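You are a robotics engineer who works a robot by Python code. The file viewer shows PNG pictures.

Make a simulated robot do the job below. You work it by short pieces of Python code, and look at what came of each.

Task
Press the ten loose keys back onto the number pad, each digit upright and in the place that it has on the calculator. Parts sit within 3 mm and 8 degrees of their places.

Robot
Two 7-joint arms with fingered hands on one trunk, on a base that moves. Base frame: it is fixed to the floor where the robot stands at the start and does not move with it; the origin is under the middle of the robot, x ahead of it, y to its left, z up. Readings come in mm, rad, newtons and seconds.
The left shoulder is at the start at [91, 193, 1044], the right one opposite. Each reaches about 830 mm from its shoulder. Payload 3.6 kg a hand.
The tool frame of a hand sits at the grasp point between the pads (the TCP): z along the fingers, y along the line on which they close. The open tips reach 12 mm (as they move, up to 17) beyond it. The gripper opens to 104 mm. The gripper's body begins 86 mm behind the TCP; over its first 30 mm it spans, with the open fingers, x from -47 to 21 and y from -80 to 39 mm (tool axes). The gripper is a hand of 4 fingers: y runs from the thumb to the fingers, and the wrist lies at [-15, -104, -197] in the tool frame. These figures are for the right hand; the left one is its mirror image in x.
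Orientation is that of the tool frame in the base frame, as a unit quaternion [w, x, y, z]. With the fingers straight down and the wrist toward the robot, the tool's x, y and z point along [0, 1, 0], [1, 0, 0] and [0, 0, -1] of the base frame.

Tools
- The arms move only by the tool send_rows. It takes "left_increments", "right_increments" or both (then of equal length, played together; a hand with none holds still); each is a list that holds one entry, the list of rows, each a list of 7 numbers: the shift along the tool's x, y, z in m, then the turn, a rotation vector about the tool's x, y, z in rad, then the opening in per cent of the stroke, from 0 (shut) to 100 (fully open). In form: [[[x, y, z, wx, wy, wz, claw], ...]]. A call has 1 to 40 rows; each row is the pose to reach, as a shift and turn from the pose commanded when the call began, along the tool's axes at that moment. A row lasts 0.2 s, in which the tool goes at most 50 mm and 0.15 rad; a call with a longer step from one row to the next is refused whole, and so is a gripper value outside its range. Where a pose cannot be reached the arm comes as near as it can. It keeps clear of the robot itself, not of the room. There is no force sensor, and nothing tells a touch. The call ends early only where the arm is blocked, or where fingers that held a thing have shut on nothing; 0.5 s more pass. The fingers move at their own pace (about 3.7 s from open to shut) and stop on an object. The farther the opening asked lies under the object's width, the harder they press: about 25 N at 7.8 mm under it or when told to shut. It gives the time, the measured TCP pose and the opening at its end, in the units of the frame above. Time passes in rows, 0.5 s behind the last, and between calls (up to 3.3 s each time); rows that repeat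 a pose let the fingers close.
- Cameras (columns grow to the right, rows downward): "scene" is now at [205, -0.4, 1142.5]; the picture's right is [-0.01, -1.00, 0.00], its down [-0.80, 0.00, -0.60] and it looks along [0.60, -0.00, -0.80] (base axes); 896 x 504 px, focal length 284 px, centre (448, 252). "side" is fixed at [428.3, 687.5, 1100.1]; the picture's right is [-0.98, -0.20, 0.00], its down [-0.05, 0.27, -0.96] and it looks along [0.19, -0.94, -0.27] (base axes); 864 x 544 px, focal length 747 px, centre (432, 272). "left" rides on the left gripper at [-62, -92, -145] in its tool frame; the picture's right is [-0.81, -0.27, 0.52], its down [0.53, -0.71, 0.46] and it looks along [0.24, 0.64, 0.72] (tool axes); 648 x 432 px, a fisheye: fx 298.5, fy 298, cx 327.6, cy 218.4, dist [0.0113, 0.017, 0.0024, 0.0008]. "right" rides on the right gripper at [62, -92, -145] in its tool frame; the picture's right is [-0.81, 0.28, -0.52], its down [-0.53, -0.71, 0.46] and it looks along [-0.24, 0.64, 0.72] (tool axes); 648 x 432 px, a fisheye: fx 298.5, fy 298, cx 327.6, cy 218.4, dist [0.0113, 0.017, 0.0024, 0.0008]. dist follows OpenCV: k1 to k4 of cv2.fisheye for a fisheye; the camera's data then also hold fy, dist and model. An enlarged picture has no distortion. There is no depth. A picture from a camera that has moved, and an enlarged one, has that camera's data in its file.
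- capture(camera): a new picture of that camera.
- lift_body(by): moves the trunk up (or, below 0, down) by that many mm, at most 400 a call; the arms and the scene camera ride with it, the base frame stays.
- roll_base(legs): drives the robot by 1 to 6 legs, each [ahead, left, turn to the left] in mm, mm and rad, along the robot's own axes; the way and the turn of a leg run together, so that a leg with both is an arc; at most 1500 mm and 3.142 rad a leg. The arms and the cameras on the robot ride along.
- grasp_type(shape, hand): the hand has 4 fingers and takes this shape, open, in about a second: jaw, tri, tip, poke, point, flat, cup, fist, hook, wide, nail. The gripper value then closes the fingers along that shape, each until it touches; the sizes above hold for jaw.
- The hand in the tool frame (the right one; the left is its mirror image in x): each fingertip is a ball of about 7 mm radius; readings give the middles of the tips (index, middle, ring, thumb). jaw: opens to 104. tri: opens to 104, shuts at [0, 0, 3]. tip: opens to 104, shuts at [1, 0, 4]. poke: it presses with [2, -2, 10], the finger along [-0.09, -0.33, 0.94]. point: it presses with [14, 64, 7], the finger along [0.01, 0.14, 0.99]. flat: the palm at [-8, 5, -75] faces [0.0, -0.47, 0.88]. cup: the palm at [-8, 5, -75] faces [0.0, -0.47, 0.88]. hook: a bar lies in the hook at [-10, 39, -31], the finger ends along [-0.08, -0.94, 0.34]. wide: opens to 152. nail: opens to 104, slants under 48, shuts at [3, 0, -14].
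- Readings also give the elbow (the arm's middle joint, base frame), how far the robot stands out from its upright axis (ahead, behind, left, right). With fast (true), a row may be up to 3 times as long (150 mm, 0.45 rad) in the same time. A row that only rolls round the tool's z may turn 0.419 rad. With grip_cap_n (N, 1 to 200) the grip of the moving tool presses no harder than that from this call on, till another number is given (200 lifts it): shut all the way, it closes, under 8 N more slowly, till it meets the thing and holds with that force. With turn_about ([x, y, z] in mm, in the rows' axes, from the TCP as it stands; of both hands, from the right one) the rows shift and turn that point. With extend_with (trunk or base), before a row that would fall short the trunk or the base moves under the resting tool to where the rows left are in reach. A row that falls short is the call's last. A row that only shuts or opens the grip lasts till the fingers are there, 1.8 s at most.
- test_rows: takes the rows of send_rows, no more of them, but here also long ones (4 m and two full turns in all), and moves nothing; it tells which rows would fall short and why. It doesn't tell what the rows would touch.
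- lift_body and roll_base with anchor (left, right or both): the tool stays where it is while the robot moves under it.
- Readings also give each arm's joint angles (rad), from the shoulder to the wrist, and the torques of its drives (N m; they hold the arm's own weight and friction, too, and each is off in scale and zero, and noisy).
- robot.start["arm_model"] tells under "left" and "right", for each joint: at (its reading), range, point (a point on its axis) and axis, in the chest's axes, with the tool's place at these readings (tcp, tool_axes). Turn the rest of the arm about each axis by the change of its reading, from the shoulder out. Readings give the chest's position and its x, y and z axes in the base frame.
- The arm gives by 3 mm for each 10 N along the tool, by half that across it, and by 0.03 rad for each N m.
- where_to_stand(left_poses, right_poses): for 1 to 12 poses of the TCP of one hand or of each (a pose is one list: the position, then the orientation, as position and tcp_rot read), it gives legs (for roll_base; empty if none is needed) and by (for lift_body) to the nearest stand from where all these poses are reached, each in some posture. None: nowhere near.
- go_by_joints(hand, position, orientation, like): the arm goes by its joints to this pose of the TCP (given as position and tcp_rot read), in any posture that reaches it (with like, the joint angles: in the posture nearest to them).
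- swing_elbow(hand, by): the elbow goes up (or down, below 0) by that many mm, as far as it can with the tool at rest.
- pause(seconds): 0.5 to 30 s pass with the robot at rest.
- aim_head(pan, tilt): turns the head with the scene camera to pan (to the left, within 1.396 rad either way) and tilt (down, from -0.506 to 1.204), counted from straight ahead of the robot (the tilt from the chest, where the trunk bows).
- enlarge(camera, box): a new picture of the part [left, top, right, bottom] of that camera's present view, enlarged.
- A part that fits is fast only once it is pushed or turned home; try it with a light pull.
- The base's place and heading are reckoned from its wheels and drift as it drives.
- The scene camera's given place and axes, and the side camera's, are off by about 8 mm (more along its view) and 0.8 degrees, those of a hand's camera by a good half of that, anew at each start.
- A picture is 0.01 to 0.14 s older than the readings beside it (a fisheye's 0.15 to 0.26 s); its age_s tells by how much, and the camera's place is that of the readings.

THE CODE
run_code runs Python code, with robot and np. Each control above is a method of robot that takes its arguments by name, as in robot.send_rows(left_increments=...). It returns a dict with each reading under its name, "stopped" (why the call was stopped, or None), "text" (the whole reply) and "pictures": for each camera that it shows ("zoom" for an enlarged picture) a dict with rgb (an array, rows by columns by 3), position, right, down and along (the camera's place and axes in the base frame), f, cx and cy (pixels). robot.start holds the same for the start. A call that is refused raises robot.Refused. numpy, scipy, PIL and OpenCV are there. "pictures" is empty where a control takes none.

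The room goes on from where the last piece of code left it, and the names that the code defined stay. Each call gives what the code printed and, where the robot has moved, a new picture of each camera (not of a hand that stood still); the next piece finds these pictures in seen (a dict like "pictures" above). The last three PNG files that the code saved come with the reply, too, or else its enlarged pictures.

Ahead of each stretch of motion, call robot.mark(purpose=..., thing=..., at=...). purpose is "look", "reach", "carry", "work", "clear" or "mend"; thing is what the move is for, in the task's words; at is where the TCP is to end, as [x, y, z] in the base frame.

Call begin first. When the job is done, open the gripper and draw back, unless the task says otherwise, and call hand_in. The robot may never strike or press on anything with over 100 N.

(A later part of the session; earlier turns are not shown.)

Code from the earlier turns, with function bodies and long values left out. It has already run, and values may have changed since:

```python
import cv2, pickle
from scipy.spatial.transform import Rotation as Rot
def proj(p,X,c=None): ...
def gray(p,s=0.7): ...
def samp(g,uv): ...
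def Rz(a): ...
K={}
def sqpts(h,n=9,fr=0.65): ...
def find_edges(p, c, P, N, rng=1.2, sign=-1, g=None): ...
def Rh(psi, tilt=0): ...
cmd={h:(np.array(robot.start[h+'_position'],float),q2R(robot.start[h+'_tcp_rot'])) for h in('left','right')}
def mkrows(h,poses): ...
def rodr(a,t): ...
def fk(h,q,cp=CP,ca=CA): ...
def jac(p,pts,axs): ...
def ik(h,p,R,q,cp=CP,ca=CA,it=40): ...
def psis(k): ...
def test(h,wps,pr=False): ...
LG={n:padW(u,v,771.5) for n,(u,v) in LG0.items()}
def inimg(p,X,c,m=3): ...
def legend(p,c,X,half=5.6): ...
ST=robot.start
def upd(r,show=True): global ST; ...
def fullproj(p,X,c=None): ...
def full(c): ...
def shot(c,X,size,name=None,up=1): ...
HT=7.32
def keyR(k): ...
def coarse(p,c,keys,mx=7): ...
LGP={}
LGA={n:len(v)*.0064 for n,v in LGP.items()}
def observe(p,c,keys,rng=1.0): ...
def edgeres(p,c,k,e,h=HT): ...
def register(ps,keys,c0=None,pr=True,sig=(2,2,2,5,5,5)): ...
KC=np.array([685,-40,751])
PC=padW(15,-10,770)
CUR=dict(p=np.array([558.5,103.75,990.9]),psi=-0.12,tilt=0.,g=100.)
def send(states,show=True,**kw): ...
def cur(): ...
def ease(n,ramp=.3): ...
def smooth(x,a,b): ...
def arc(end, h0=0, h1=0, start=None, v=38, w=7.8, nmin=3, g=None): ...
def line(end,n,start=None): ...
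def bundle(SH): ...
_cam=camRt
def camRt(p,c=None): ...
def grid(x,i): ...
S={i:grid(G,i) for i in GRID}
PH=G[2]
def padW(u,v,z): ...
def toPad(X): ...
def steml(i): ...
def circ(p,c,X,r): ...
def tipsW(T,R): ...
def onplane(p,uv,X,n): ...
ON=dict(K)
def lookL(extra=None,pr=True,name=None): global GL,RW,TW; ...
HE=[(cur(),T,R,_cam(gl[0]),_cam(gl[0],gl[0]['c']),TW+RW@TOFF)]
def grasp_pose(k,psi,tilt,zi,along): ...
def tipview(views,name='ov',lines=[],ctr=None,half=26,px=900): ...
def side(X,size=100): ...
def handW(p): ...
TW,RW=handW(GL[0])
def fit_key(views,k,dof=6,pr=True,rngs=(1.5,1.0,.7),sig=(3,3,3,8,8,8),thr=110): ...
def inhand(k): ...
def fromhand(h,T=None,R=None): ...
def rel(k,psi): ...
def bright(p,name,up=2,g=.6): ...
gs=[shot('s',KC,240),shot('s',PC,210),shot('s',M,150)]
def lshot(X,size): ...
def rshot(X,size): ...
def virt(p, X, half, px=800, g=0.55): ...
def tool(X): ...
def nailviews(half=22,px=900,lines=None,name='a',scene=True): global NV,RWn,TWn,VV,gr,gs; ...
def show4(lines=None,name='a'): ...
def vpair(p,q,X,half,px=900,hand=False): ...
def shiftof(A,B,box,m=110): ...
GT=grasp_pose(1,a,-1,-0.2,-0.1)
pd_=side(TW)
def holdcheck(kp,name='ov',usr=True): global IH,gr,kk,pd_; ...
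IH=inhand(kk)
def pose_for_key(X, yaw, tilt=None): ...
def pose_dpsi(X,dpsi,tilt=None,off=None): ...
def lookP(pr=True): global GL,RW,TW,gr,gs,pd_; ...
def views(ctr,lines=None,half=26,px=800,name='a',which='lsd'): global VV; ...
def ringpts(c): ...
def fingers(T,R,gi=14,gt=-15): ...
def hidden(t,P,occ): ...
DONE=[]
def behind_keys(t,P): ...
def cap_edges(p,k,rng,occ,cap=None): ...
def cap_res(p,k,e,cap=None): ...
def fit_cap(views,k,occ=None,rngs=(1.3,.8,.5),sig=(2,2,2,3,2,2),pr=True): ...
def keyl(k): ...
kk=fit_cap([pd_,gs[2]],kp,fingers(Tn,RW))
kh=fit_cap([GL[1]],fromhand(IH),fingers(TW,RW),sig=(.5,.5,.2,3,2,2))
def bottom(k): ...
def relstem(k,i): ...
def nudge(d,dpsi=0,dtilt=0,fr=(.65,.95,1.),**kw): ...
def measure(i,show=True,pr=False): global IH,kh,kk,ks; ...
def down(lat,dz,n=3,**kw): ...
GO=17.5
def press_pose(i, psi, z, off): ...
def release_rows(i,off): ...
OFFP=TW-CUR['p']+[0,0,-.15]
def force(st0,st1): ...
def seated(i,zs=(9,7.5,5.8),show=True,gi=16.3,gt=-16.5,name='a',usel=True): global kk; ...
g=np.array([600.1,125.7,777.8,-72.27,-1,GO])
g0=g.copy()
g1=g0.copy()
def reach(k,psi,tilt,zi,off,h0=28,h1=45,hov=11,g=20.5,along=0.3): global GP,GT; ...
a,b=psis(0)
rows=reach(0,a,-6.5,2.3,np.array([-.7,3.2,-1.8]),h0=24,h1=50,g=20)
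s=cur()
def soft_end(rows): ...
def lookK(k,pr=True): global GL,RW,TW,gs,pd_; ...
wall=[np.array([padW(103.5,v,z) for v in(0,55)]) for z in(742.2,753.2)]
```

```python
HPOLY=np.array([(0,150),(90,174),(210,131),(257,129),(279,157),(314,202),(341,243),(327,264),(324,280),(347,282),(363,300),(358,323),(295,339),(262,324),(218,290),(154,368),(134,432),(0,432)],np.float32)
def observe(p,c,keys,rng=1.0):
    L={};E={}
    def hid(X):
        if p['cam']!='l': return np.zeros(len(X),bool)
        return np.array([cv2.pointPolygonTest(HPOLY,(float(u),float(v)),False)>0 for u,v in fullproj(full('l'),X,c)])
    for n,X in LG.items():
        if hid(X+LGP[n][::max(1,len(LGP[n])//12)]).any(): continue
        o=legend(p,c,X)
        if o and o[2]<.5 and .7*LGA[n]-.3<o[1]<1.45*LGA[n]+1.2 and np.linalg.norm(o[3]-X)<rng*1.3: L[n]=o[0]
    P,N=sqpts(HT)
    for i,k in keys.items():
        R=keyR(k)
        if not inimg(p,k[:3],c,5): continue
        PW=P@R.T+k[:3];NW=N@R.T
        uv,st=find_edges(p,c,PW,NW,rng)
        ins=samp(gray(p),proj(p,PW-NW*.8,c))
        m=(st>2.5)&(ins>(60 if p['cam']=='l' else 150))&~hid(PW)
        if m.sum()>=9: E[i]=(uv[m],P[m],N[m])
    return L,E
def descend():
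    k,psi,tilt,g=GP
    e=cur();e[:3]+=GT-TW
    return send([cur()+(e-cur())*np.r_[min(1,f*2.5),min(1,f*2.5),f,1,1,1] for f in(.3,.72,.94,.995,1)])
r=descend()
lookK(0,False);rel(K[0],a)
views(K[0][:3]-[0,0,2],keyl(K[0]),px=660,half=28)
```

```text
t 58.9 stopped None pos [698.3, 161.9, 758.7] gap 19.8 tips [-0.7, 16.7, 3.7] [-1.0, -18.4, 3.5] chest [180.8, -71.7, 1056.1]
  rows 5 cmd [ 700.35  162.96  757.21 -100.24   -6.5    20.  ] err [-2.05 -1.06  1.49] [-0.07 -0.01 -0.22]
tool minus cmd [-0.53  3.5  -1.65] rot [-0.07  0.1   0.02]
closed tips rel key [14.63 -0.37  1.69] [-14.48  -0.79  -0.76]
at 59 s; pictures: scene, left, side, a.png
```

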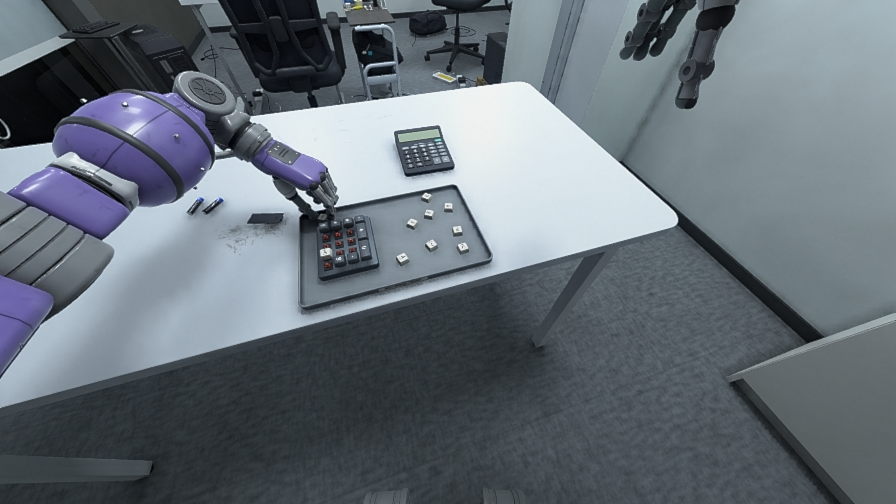

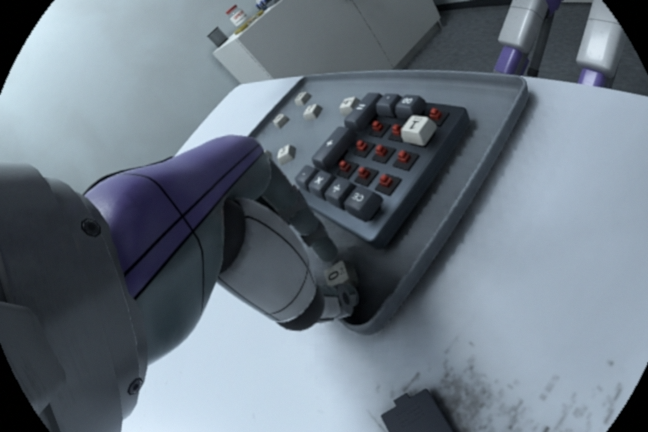

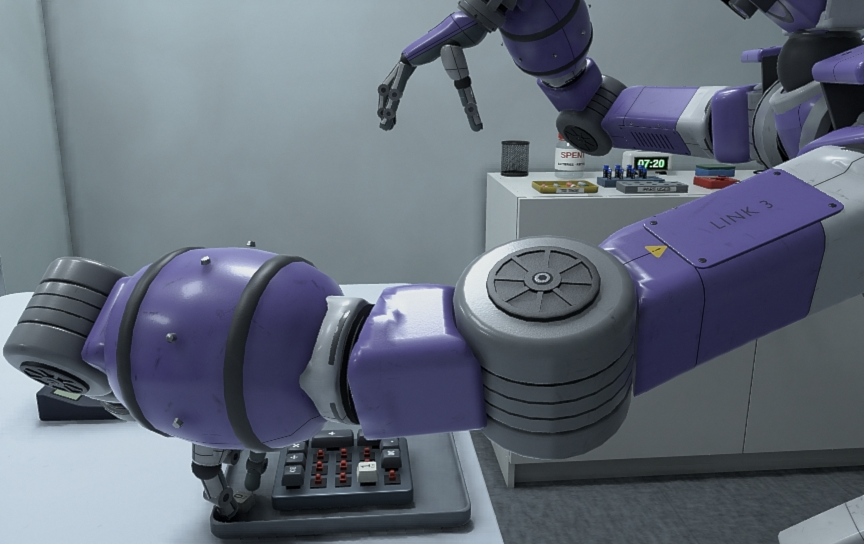

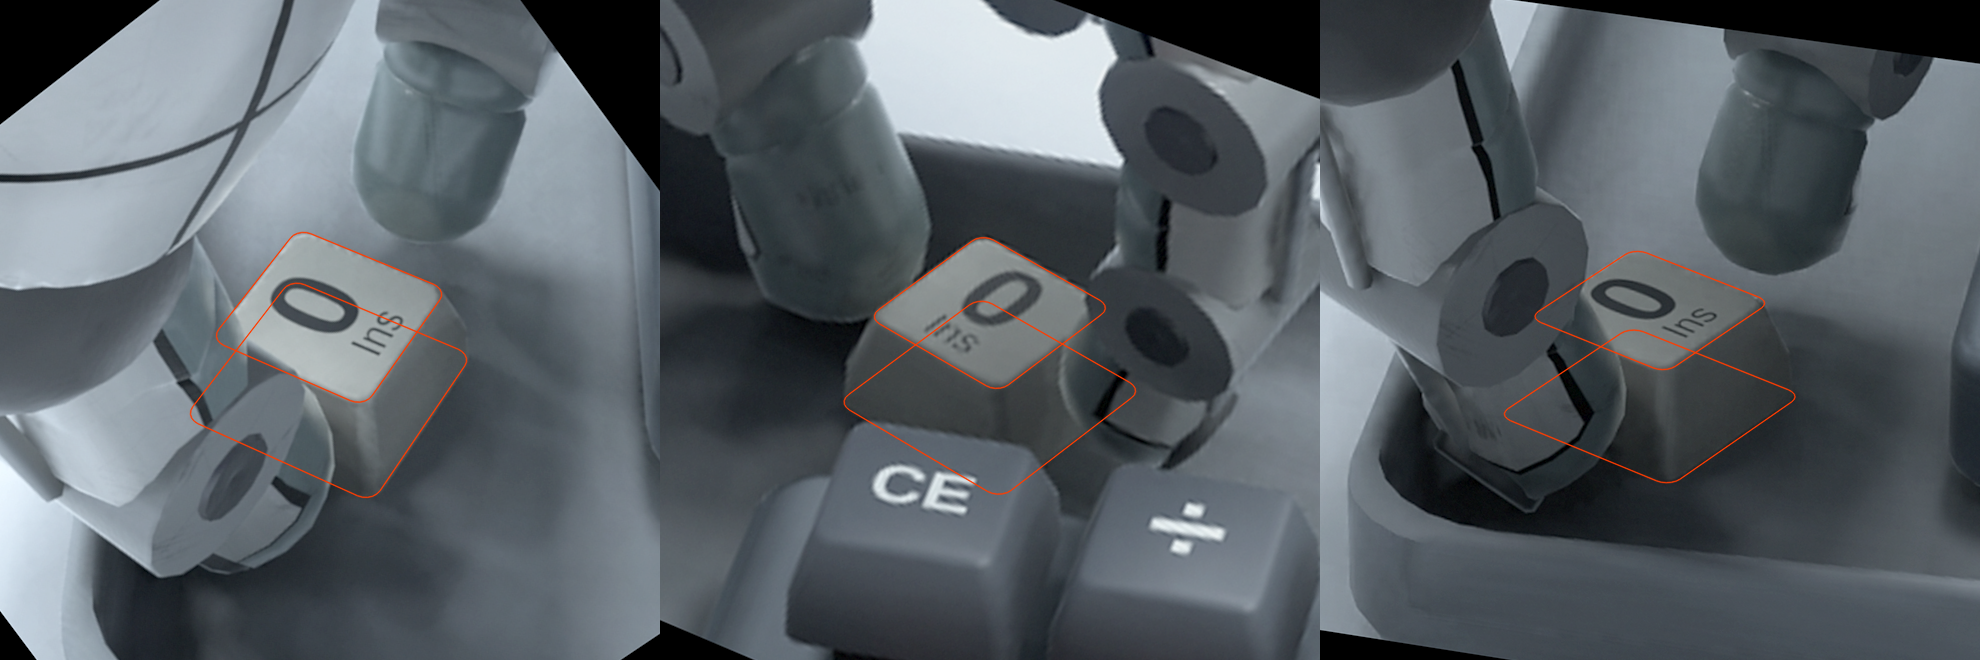

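```python
def pick(lift=7):
    global IH,kk,kh
    k,psi,tilt,g=GP
    d=GT-TW;d[2]+=.25 if d[2]>.2 else 0
    e=cur();e[:3]+=d;e[5]=16.5;e2=e.copy();e2[5]=0
    IH=(RW.T@(K[k][:3]-GT),RW.T@keyR(K[k]));ON.pop(k,None)
    U=np.array([0,0,lift,0,0,0])
    robot.mark(purpose='carry',thing='key %d'%k,at=[float(v) for v in S[k]+[0,0,14]])
    r=send([e,e2,e2,e2+U*.6,e2+U*.97,e2+U*.995,e2+U],grip_cap_n=1)
    held(k)
def held(k):
    global IH,kk,kh
    lookK(k,False);occ=fingers(TW,RW);vs=[GL[1],pd_,gs[2]];best=None
    for dy in(0,-1.3,1.3):
        for dz in (0,1.2):
            kp=fromhand((IH[0]+[0,dy,dz],IH[1]));x=fit_cap(vs,kp,occ,pr=False,sig=(2,2,2,3,3,3))
            sc=sum((np.abs(cap_res(p,x,e))<.6).sum() for p in vs for e in [cap_edges(p,x,.6,occ)] if len(e[0]))
            if best is None or sc>best[0]: best=(sc,x)
    kk=best[1];print('planned in hand',IH[0]);IH=inhand(kk);print('score',best[0],'key',kk,'in hand',IH[0]);rel(kk,CUR['psi'])
    views(kk[:3]-[0,0,4],keyl(kk),px=660,half=26)
pick()
```

```text
t 61.3 stopped None pos [699.3, 162.0, 766.5] gap 8.8 tips [0.4, 12.4, 4.0] [-0.7, -14.6, 4.0] chest [180.8, -70.6, 1056.5]
  rows 7 cmd [ 700.88  162.63  765.09 -100.24   -6.5     0.  ] err [-1.58 -0.63  1.41] [-0.07 -0.01 -0.22]
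tool minus cmd [-0.12  3.79 -1.66] rot [-0.05  0.13 -0.03]
planned in hand [ 0.01 -0.43  4.5 ]
score 71 key [700.58 164.6  757.81 -11.75  -2.94   1.53] in hand [0.17 1.16 5.79]
closed tips rel key [13.14  0.03  3.42] [-15.97  -0.36   0.97]
at 61 s; pictures: scene, left, side, a.png
```

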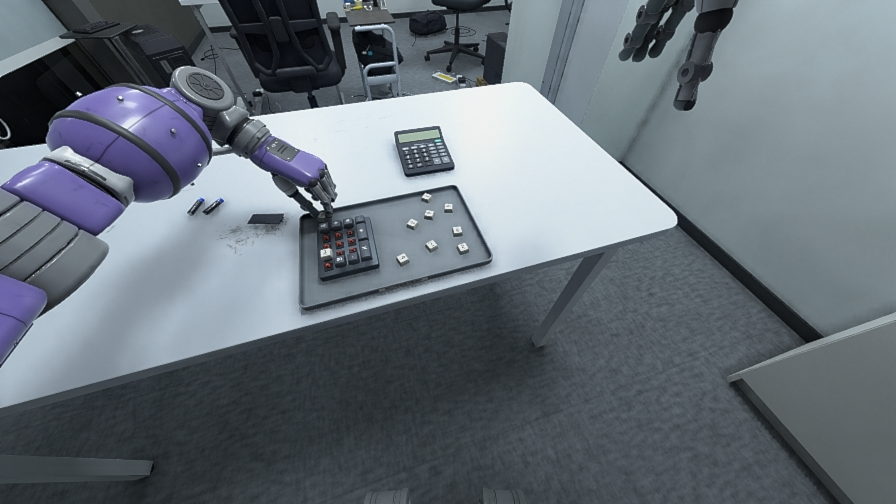

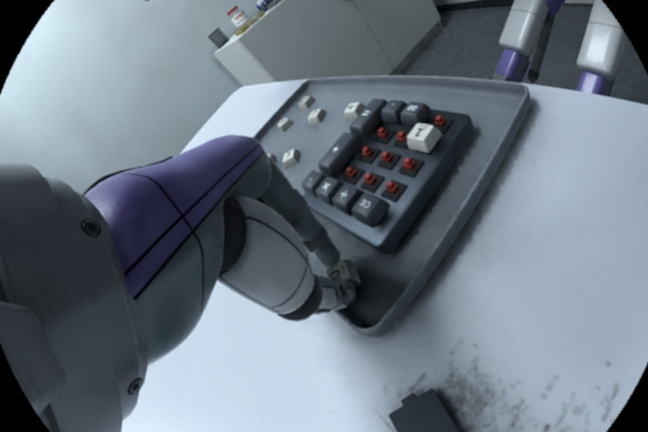

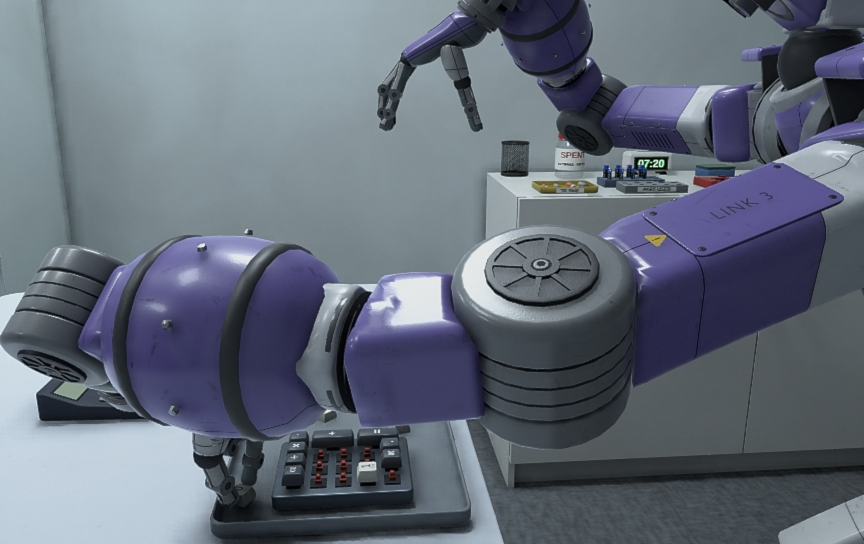

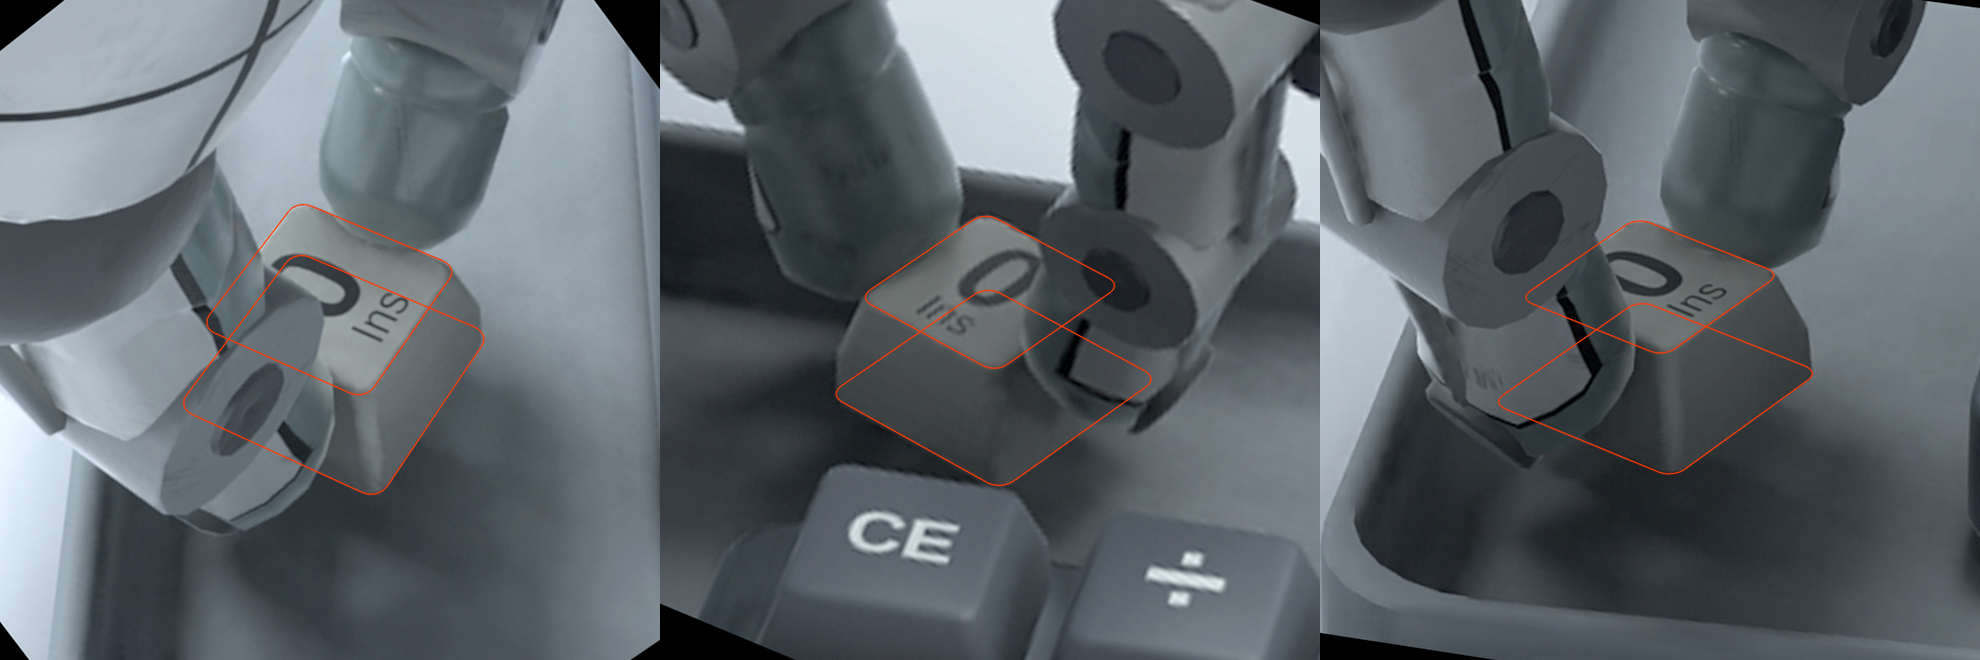

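```python
r=upd(robot.pause(seconds=0.5))
held(0)
```

```text
t 61.8 stopped None pos [699.3, 162.1, 766.5] gap 8.8 tips [0.4, 12.4, 4.0] [-0.7, -14.6, 4.0] chest [180.9, -70.6, 1056.5]
tool minus cmd [-0.35  3.63 -1.85] rot [-0.1   0.13 -0.02]
planned in hand [0.17 1.16 5.79]
score 98 key [700.45 164.66 757.91 -11.56  -2.48   2.11] in hand [0.21 0.96 5.47]
closed tips rel key [13.37 -0.01  3.14] [-15.74  -0.41   0.66]
at 62 s; pictures: scene, side, a.png
```

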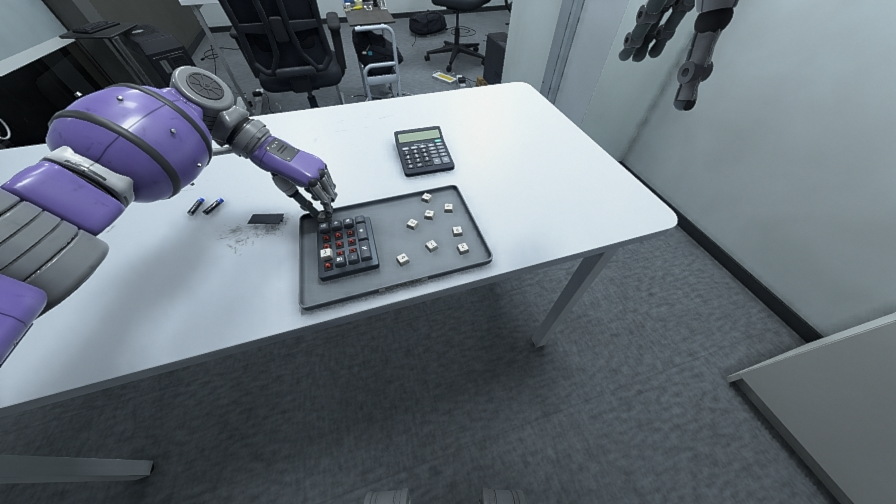

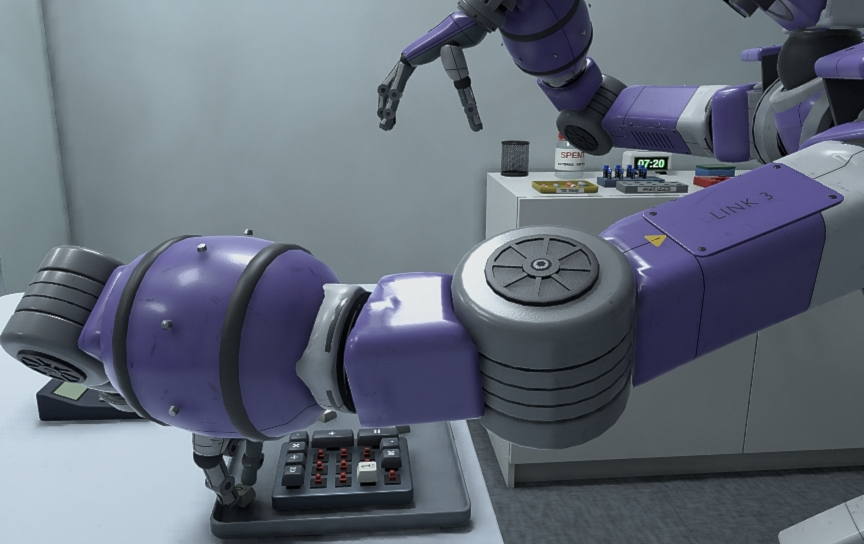

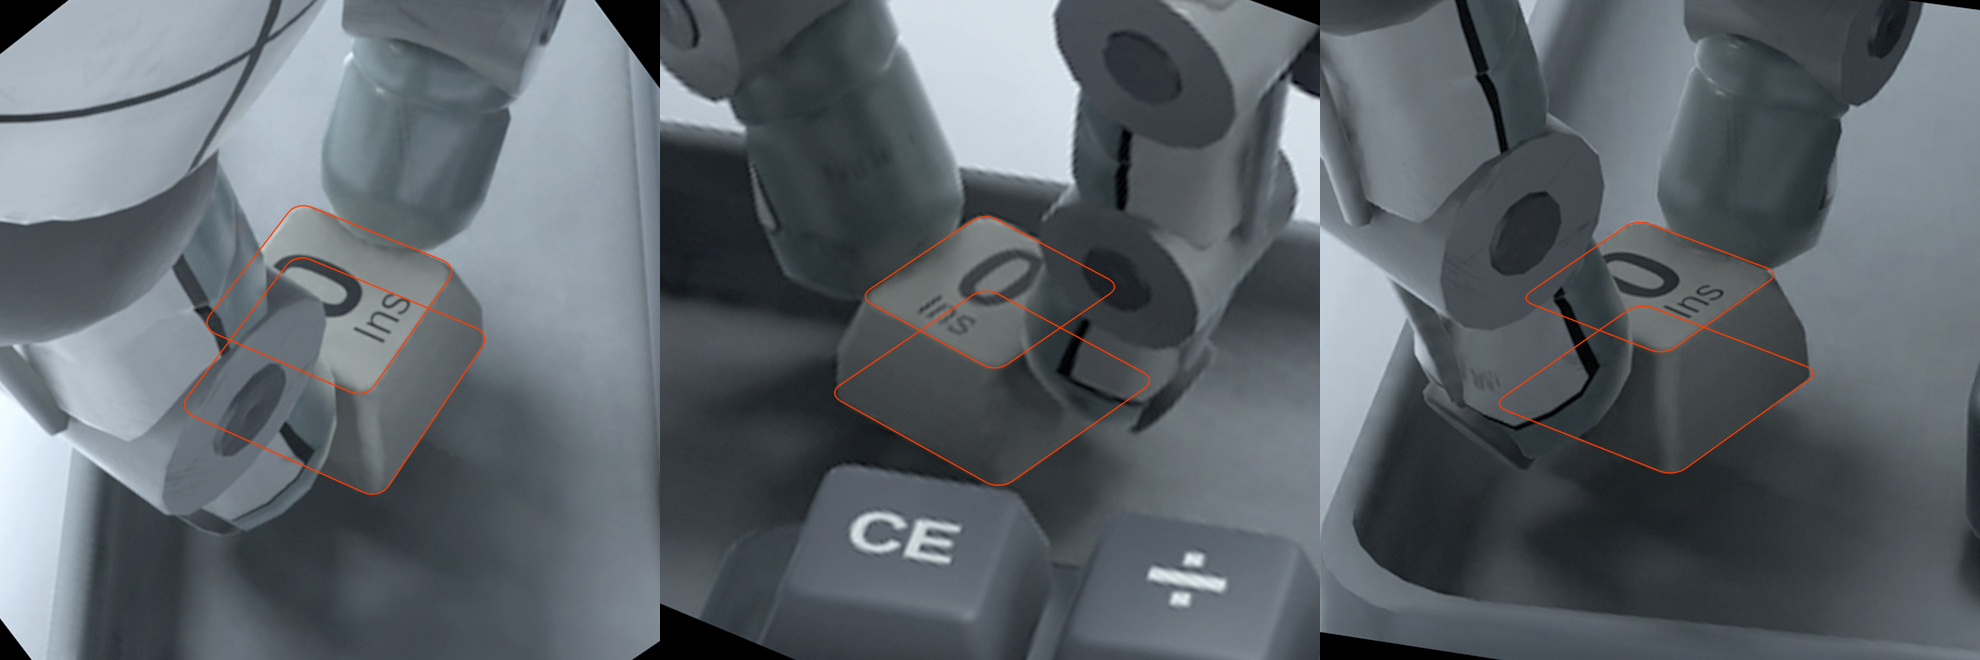

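```python
def carry(i,off,h0=58,h1=26,hov=3.5,dpsi=None,tilt=None,extra=None):
    kc=fromhand(IH)
    if dpsi is None: dpsi=(PH+.2-kc[3]+180)%360-180
    e=pose_dpsi(S[i]+[0,0,9.5+hov],dpsi,tilt,off)
    Rn=Rh(e[3],e[4])@cmd['left'][1].T@RW;e[:2]-=(Rn@IH[1]@np.array([0,0,-9.5]))[:2]
    rows=soft_end(arc(e,h0,h1,v=32))
    low=min([s[2] for s in rows if -75<toPad(s)[0]<75 and -85<toPad(s)[1]<55 and np.linalg.norm(s[:2]-e[:2])>3]+[999])
    t=robot.test_rows(left_increments=[mkrows('left',[(x[:3],Rh(x[3],x[4]),x[5]) for x in rows])])['text'].split('\n')[0]
    print(len(rows),'rows, lowest over the pad',low,t)
    assert low>790 and 'every' in t
    send(rows);measure(i)
NI=np.array([0,15.6,11.3]);NT=np.array([0,-14.6,11.4])
def measure(i,show=True,pr=False):
    global kk,IH,kh,ks
    lookP(pr);occ=fingers(TW,RW);kp=fromhand(IH)
    kh=fit_cap([GL[1]],kp,occ,sig=(.5,.5,.2,3,2,2),pr=False)
    ks=fit_cap([pd_,gs[2]],kh,occ,sig=(1,1,1,2,1,1));kk=fit_cap([GL[1],pd_,gs[2]],(kh+ks)/2,occ,rngs=(.8,.5))
    print('tool-cmd',TW-CUR['p'],'in hand',inhand(kh)[0])
    for n,k in(('hand',kh),('fixed',ks),('all',kk)): print(' ',n,'bottom rel stem',relstem(k,i),'yaw %.1f'%((k[3]-PH+180)%360-180),'tilt (about u, v)',(np.r_[k[4:],0]@Rz(PH))[:2])
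    print('  lowest z: index %.1f thumb %.1f'%((TW+RW@NI)[2],(TW+RW@NT)[2]))
    if show: views(kk[:3]-[0,0,6],keyl(ks),which='lsd',px=660,half=26)
carry(0,np.array([-.8,3.2,-1.6]))
```

```text
11 rows, lowest over the pad 801.6972581827438 every row is in reach
t 64.3 stopped None pos [578.4, 120.8, 787.2] gap 8.8 tips [0.4, 12.4, 4.0] [-0.7, -14.6, 4.0] chest [180.9, -70.6, 1056.2]
  rows 11 cmd [579.08 121.78 785.8  -71.49  -6.5    0.  ] err [-0.68 -0.98  1.4 ] [0.08 0.15 0.05]
cap [578.78 123.57 778.85  17.12  -3.13   0.62] n [12, 44] res 0.26
cap [578.52 123.4  779.19  14.8   -5.19  -0.42] n [31, 11, 46] res 0.50
tool-cmd [-1.85  3.27 -1.32] in hand [0.14 0.76 5.34]
  hand bottom rel stem [-1.1   0.29  3.93] yaw -0.5 tilt (about u, v) [-4.75  1.77]
  fixed bottom rel stem [-0.16  0.09  3.48] yaw 0.1 tilt (about u, v) [-2.81  1.51]
  all bottom rel stem [-0.39 -0.37  3.85] yaw -2.2 tilt (about u, v) [-5.08  1.12]
  lowest z: index 775.0 thumb 771.5
at 64 s; pictures: scene, left, side, a.png
```

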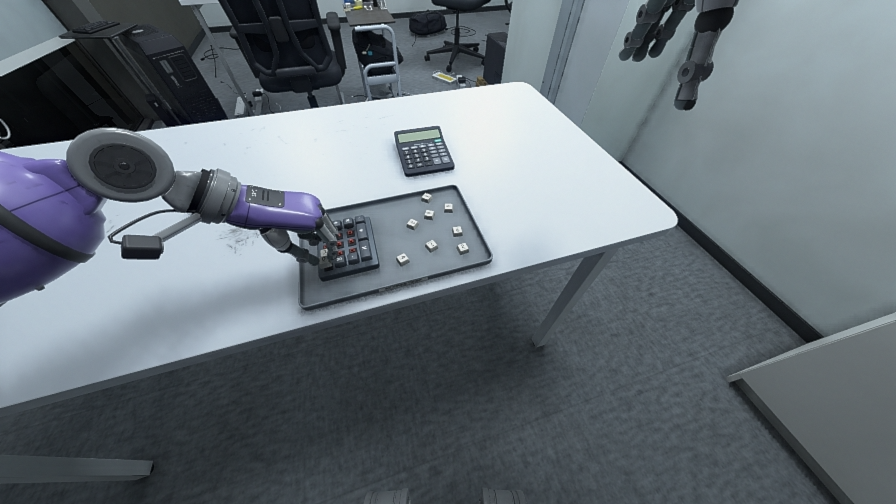

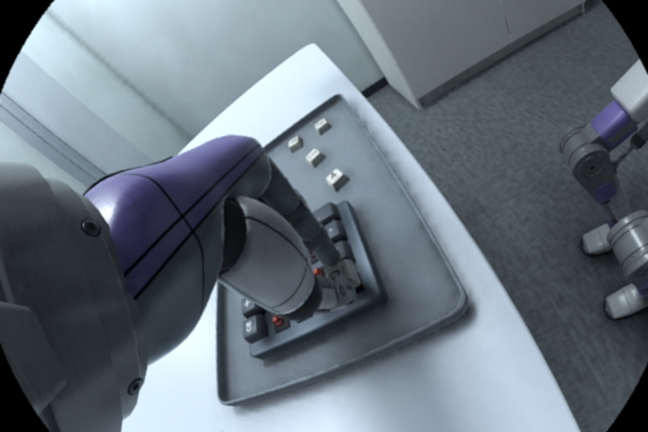

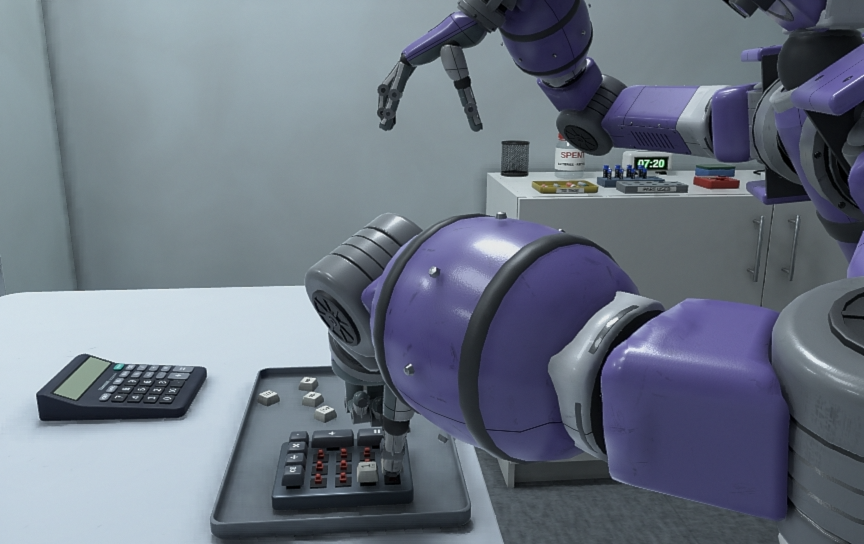

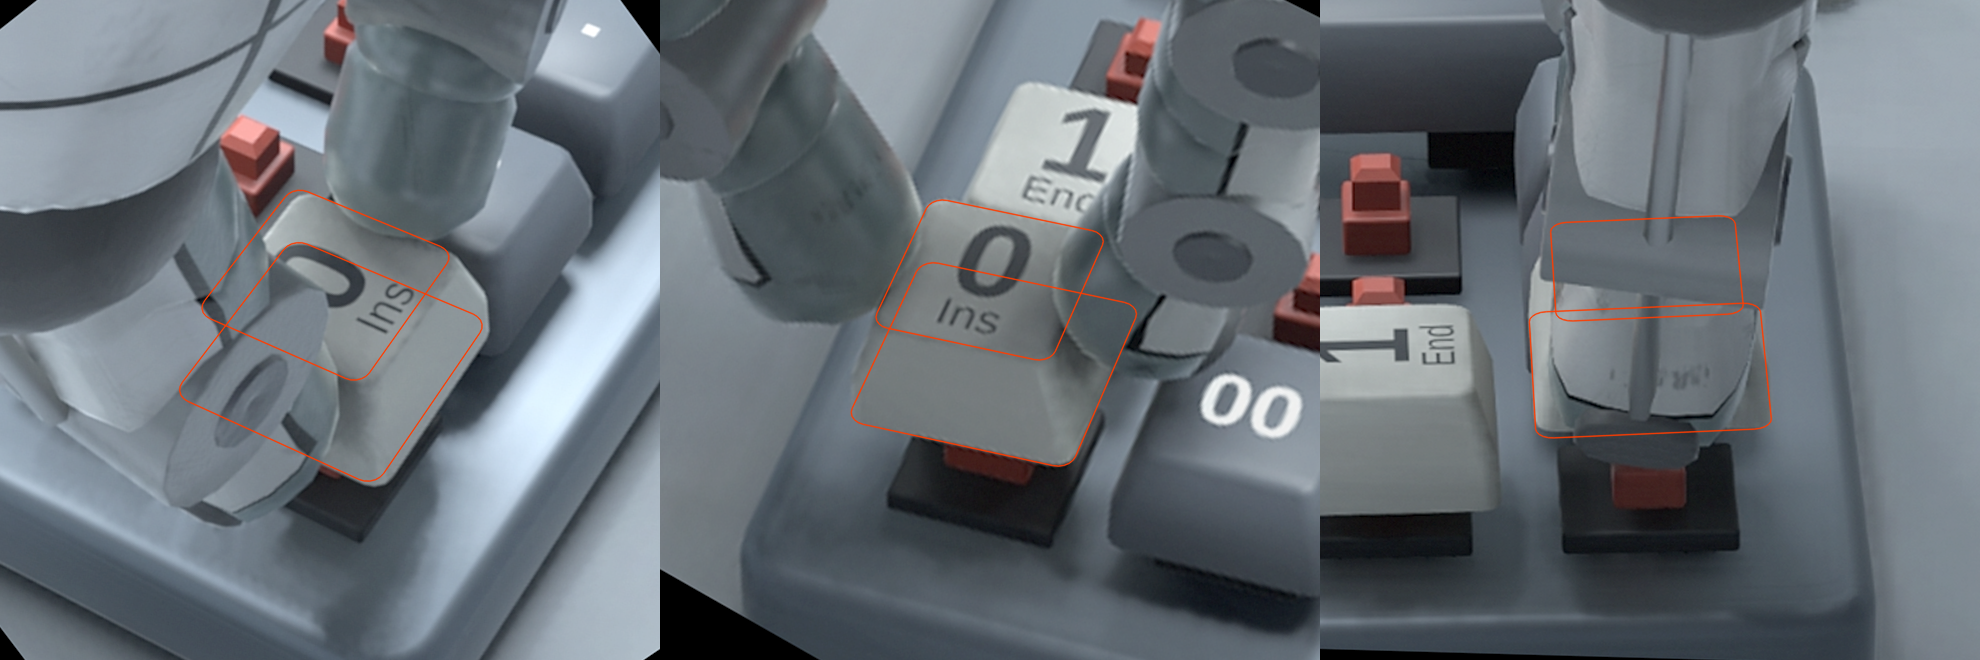

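```python
def down(lat,dz,fr=(.45,.9,.99,1),dpsi=0,dtilt=0,**kw):
    a=cur();L=Rz(PH)@np.r_[lat,0]
    L=L-(Rh(a[3]+dpsi,a[4]+dtilt)-Rh(a[3],a[4]))@(IH[0]+IH[1]@np.array([0,0,-9.5]))
    return send([a+np.r_[L[:2],L[2]-dz*f,dpsi,dtilt,0] for f in fr],**kw)
r=down([0.3,-0.1],2.9)
measure(0)
```

```text
t 65.2 stopped None pos [578.9, 121.4, 782.8] gap 8.8 tips [0.4, 12.4, 4.0] [-0.7, -14.6, 4.0] chest [180.9, -70.7, 1056.3]
  rows 4 cmd [579.39 121.77 782.9  -71.49  -6.5    0.  ] err [-0.49 -0.37 -0.1 ] [ 0.09  0.14 -0.08]
cap [579.02 123.2  776.4   16.09  -4.22  -0.15] n [11, 58] res 0.29
cap [579.14 123.2  776.28  17.09  -3.08   0.47] n [35, 11, 59] res 0.30
tool-cmd [-1.06  3.24 -1.  ] in hand [0.15 0.76 5.36]
  hand bottom rel stem [-0.07 -0.07  1.32] yaw -0.6 tilt (about u, v) [-4.71  1.91]
  fixed bottom rel stem [ 0.02 -0.55  1.04] yaw -0.9 tilt (about u, v) [-4.08  1.09]
  all bottom rel stem [ 0.1  -0.37  0.91] yaw 0.1 tilt (about u, v) [-2.81  1.35]
  lowest z: index 772.4 thumb 768.9
at 65 s; pictures: scene, side, a.png
```

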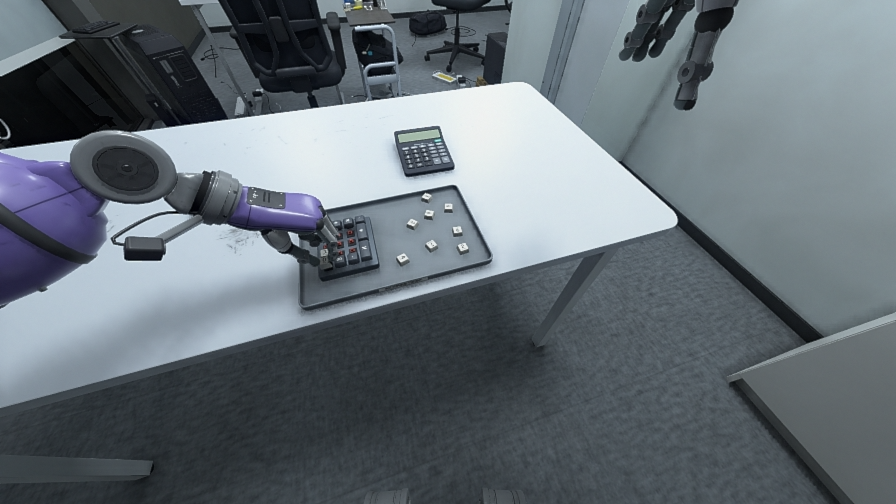

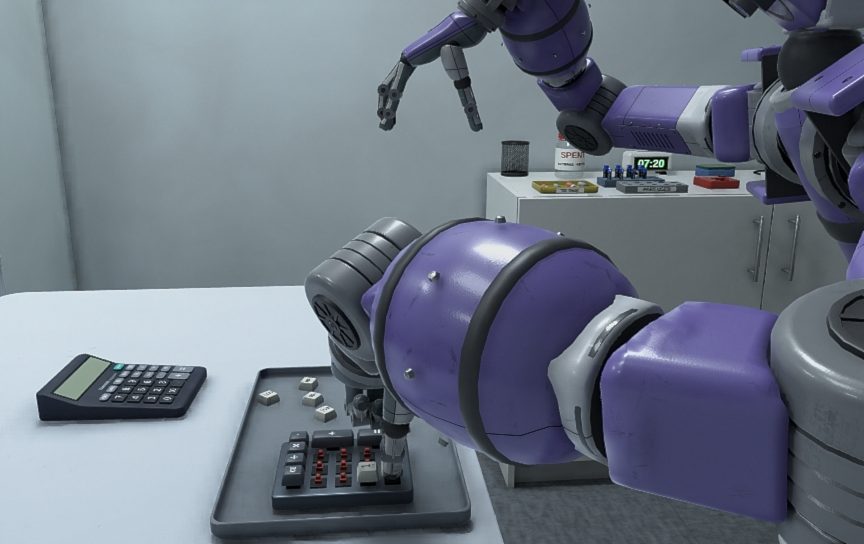

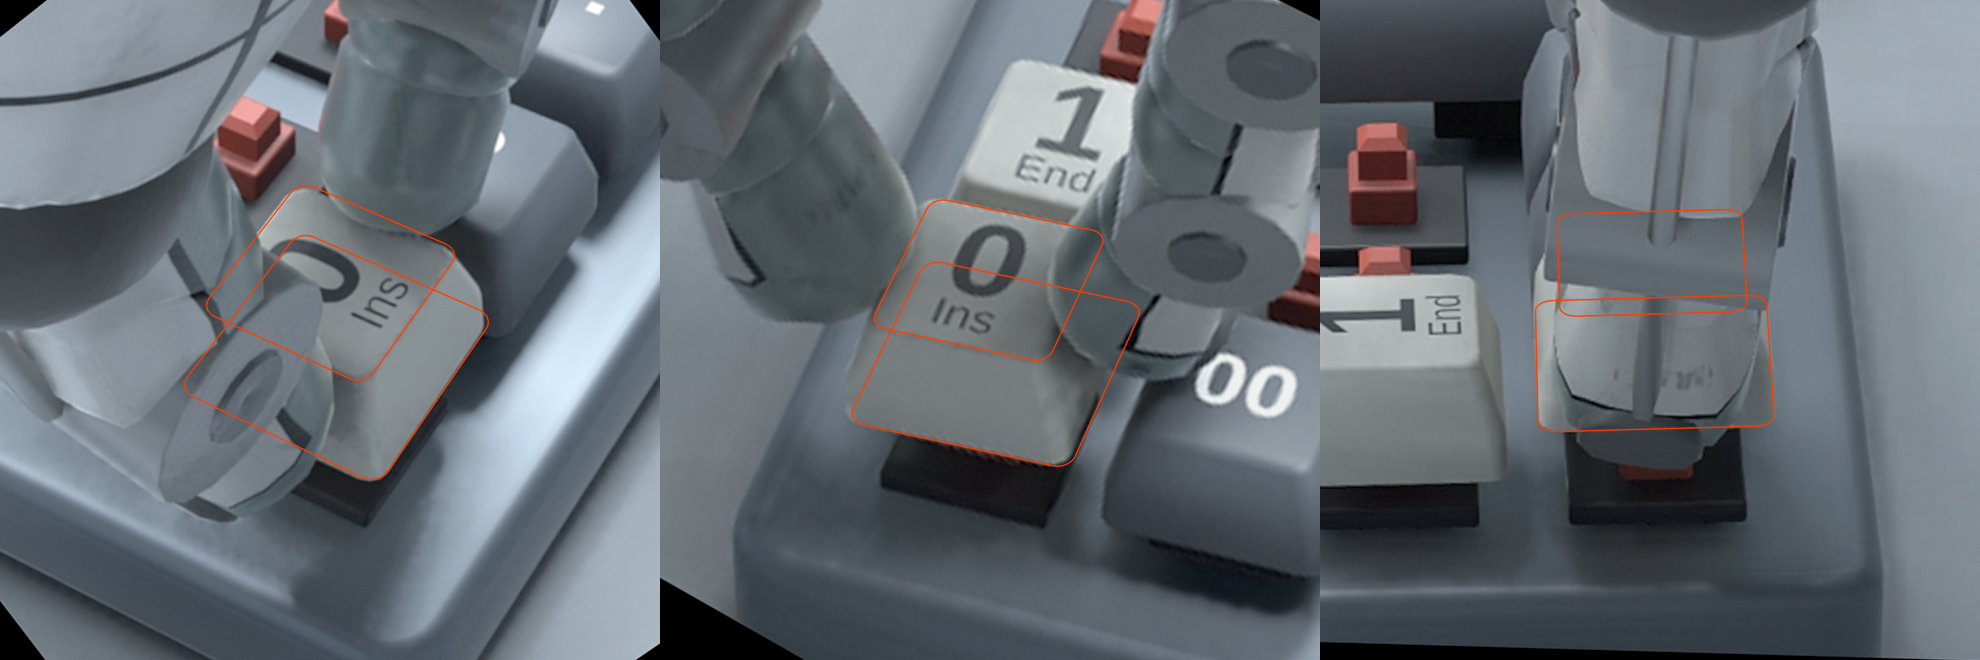

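```python
def release(i,lat=(0,0),dz=0,off=None):
    global OFFP
    OFFP=(kk[:3]-RW@IH[0]-CUR['p']) if off is None else off
    s0=cur();s0[:3]+=Rz(PH)@np.r_[lat,-dz]
    s=s0.copy();s[5]=GO;s1=s.copy();s1[2]+=7
    e=press_pose(i,s[3],777.5,OFFP)
    robot.mark(purpose='work',thing='key %d'%i,at=[float(v) for v in press_pose(i,s[3],769.5,OFFP)[:3]])
    send(([s0,s0] if dz or any(lat) else [])+[s,s,s1]+arc(e,6,3,start=s1,v=12,w=7))
    seated(i,(6.8,8.2,9.5))
release(0,(0,.15),.4)
```

```text
t 68.6 stopped None pos [572.8, 136.2, 793.1] gap 16.2 tips [0.1, 16.7, 4.6] [0.0, -17.0, 4.1] chest [180.9, -70.6, 1056.3]
  rows 11 cmd [574.49 135.36 792.63 -71.49   8.    17.5 ] err [-1.69  0.84  0.47] [ 0.2   0.25 -0.16]
key 0 score 89 bottom rel stem [-0.   -0.04 -2.78] top z 772.59 yaw 0.2 tilt [1.31 0.48] tool-cmd [-1.34  4.32 -0.07]
at 69 s; pictures: scene, left, side, a.png
```

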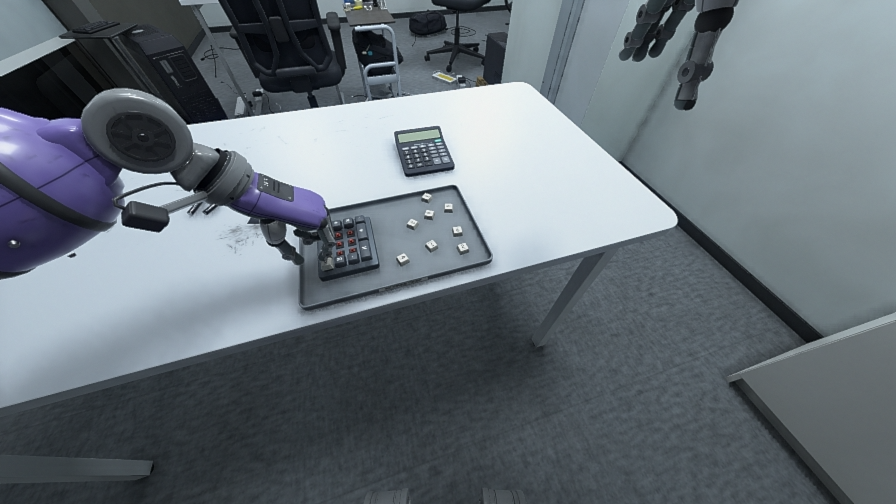

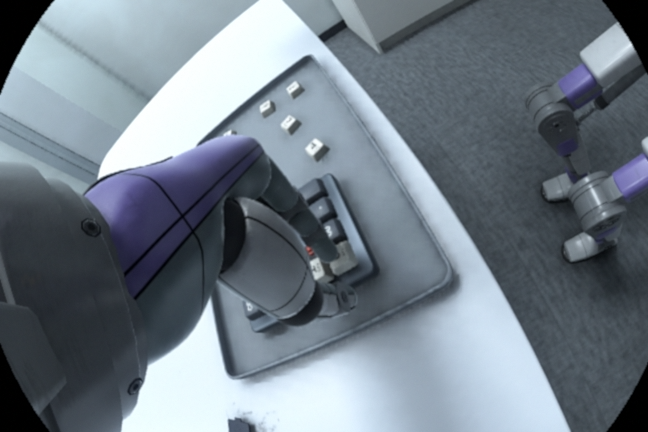

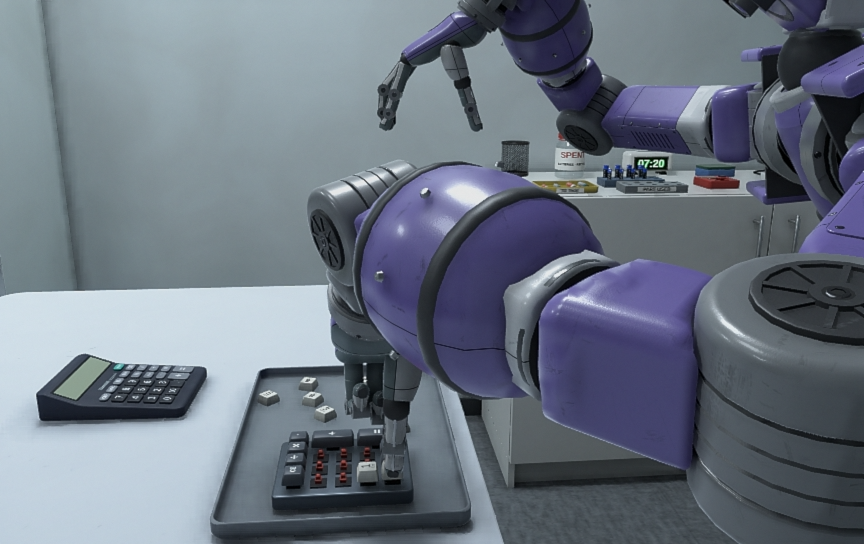

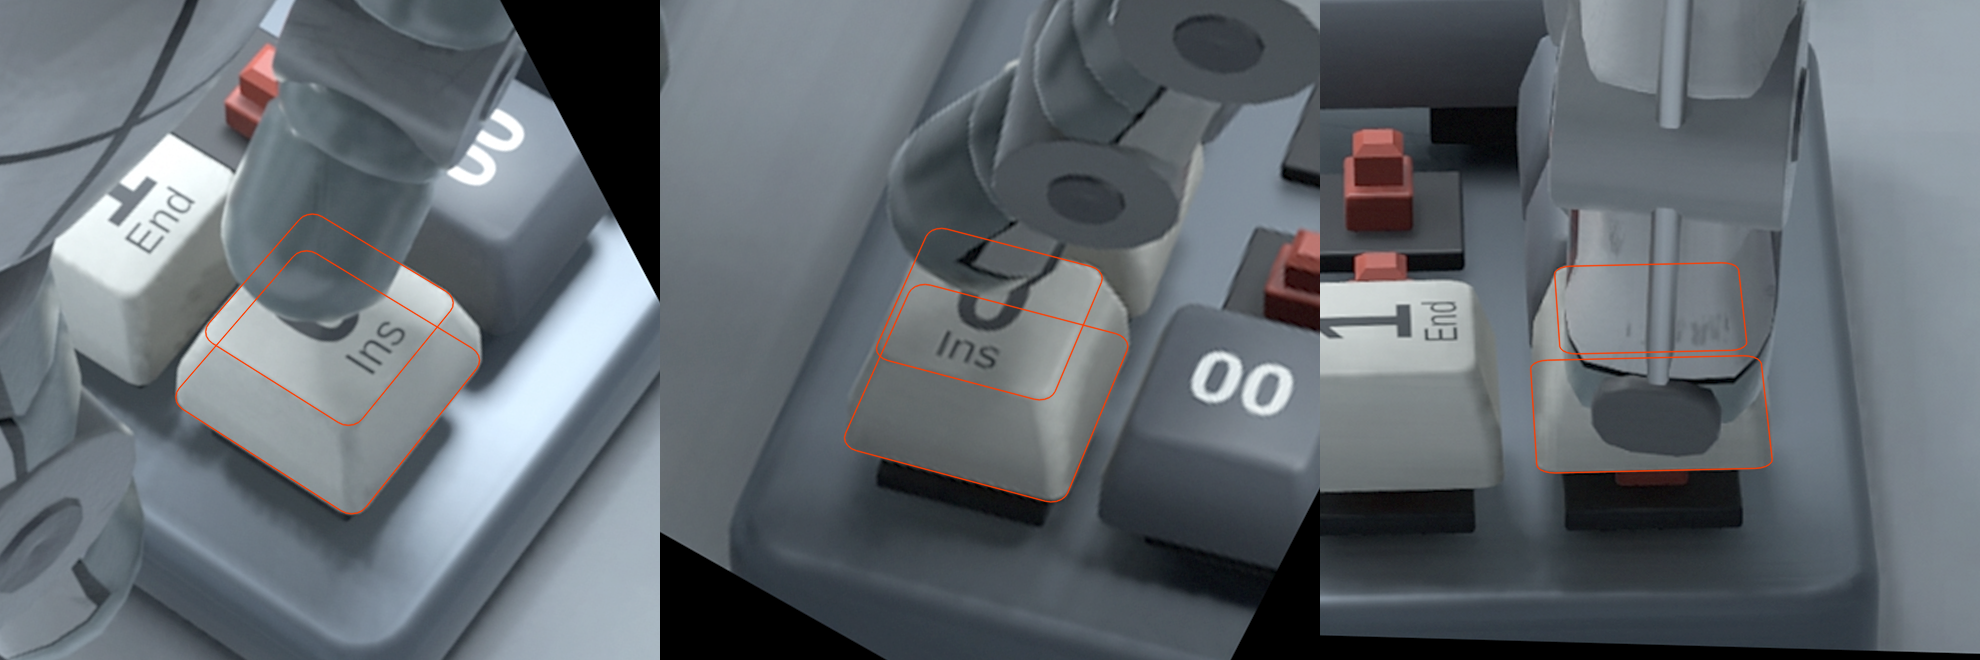

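```python
def press(i,z=764.0):
    st0=dict(ST)
    e=press_pose(i,CUR['psi'],z,OFFP)
    send(line(e,4)+[e]);print('force',force(st0,ST)[0])
    seated(i,(3.6,4.8),name='p');print('thumb lowest %.1f'%(TW+RW@np.array([0,-16.5,11.4]))[2])
    ok=kk[2]<769.95
    if ok: DONE.append(i);ON[i]=np.r_[S[i][:2],771.52,PH+.2]
    return ok
def goto(k,psi,tilt,zi,off,h0=52,h1=45,**kw):
    rows=soft_end(reach(k,psi,tilt,zi,off,h0,h1,**kw))
    low=min([s[2] for s in rows if -75<toPad(s)[0]<75 and -85<toPad(s)[1]<55 and np.linalg.norm(s[:2]-CUR['p'][:2])>2.5]+[999])
    t=robot.test_rows(left_increments=[mkrows('left',[(x[:3],Rh(x[3],x[4]),x[5]) for x in rows])])['text'].split('\n')[0]
    print(len(rows),'rows, lowest over the pad',low,t)
    assert low>793 and 'every' in t
    rows[0][5]=CUR['g']
    send(rows);lookK(k,False);rel(K[k],psi)
def check(i):
    occ=None;p=side(S[i]+[0,0,2],110);q=shot('s',S[i],120);q['c']=gs[0]['c']
    k=fit_cap([p,q],np.r_[S[i]+[0,0,6],PH,0,0],occ,pr=False);print('key',i,'rests at',relstem(k,i),'top z %.2f'%k[2],'yaw %.1f'%(k[3]-PH))
if press(0):
    a,b=psis(6);goto(6,a,-6.5,2.3,np.array([-.7,1.5,-1.5]),g=21)
    check(0)
    views(K[6][:3]+[0,0,3],keyl(K[6]),px=660,half=32)
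```

```text
t 69.8 stopped None pos [575.9, 133.1, 784.5] gap 16.6 tips [0.5, 14.1, 3.3] [0.0, -17.0, 4.1] chest [180.5, -71.0, 1056.3]
  rows 5 cmd [574.49 135.36 779.13 -71.49   8.    17.5 ] err [ 1.41 -2.26  5.37] [-0.19 -0.17 -0.06]
force [ 0.95 -1.07  9.93]
key 0 score 70 bottom rel stem [ 0.04  0.03 -5.87] top z 769.50 yaw -0.2 tilt [1.22 0.32] tool-cmd [0.03 2.22 3.72]
thumb lowest 773.8
16 rows, lowest over the pad 802.5338444304457 every row is in reach
t 73.2 stopped None pos [728.3, -80.2, 769.1] gap 24.0 tips [-0.1, 18.2, 4.0] [0.0, -19.4, 3.0] chest [180.9, -70.7, 1056.1]
  rows 16 cmd [731.43 -79.03 768.69  -2.27  -6.5   21.  ] err [-3.13 -1.17  0.41] [ 0.15  0.34 -0.32]
tool minus cmd [-1.42  0.59 -1.54] rot [ 0.05  0.31 -0.16]
closed tips rel key [14.17 -0.78 13.18] [-14.96  -1.09  10.92]
key 0 rests at [ 0.   0.  -3.5] top z 771.88 yaw 0.0
at 73 s; pictures: scene, left, side, p.png, a.png
```

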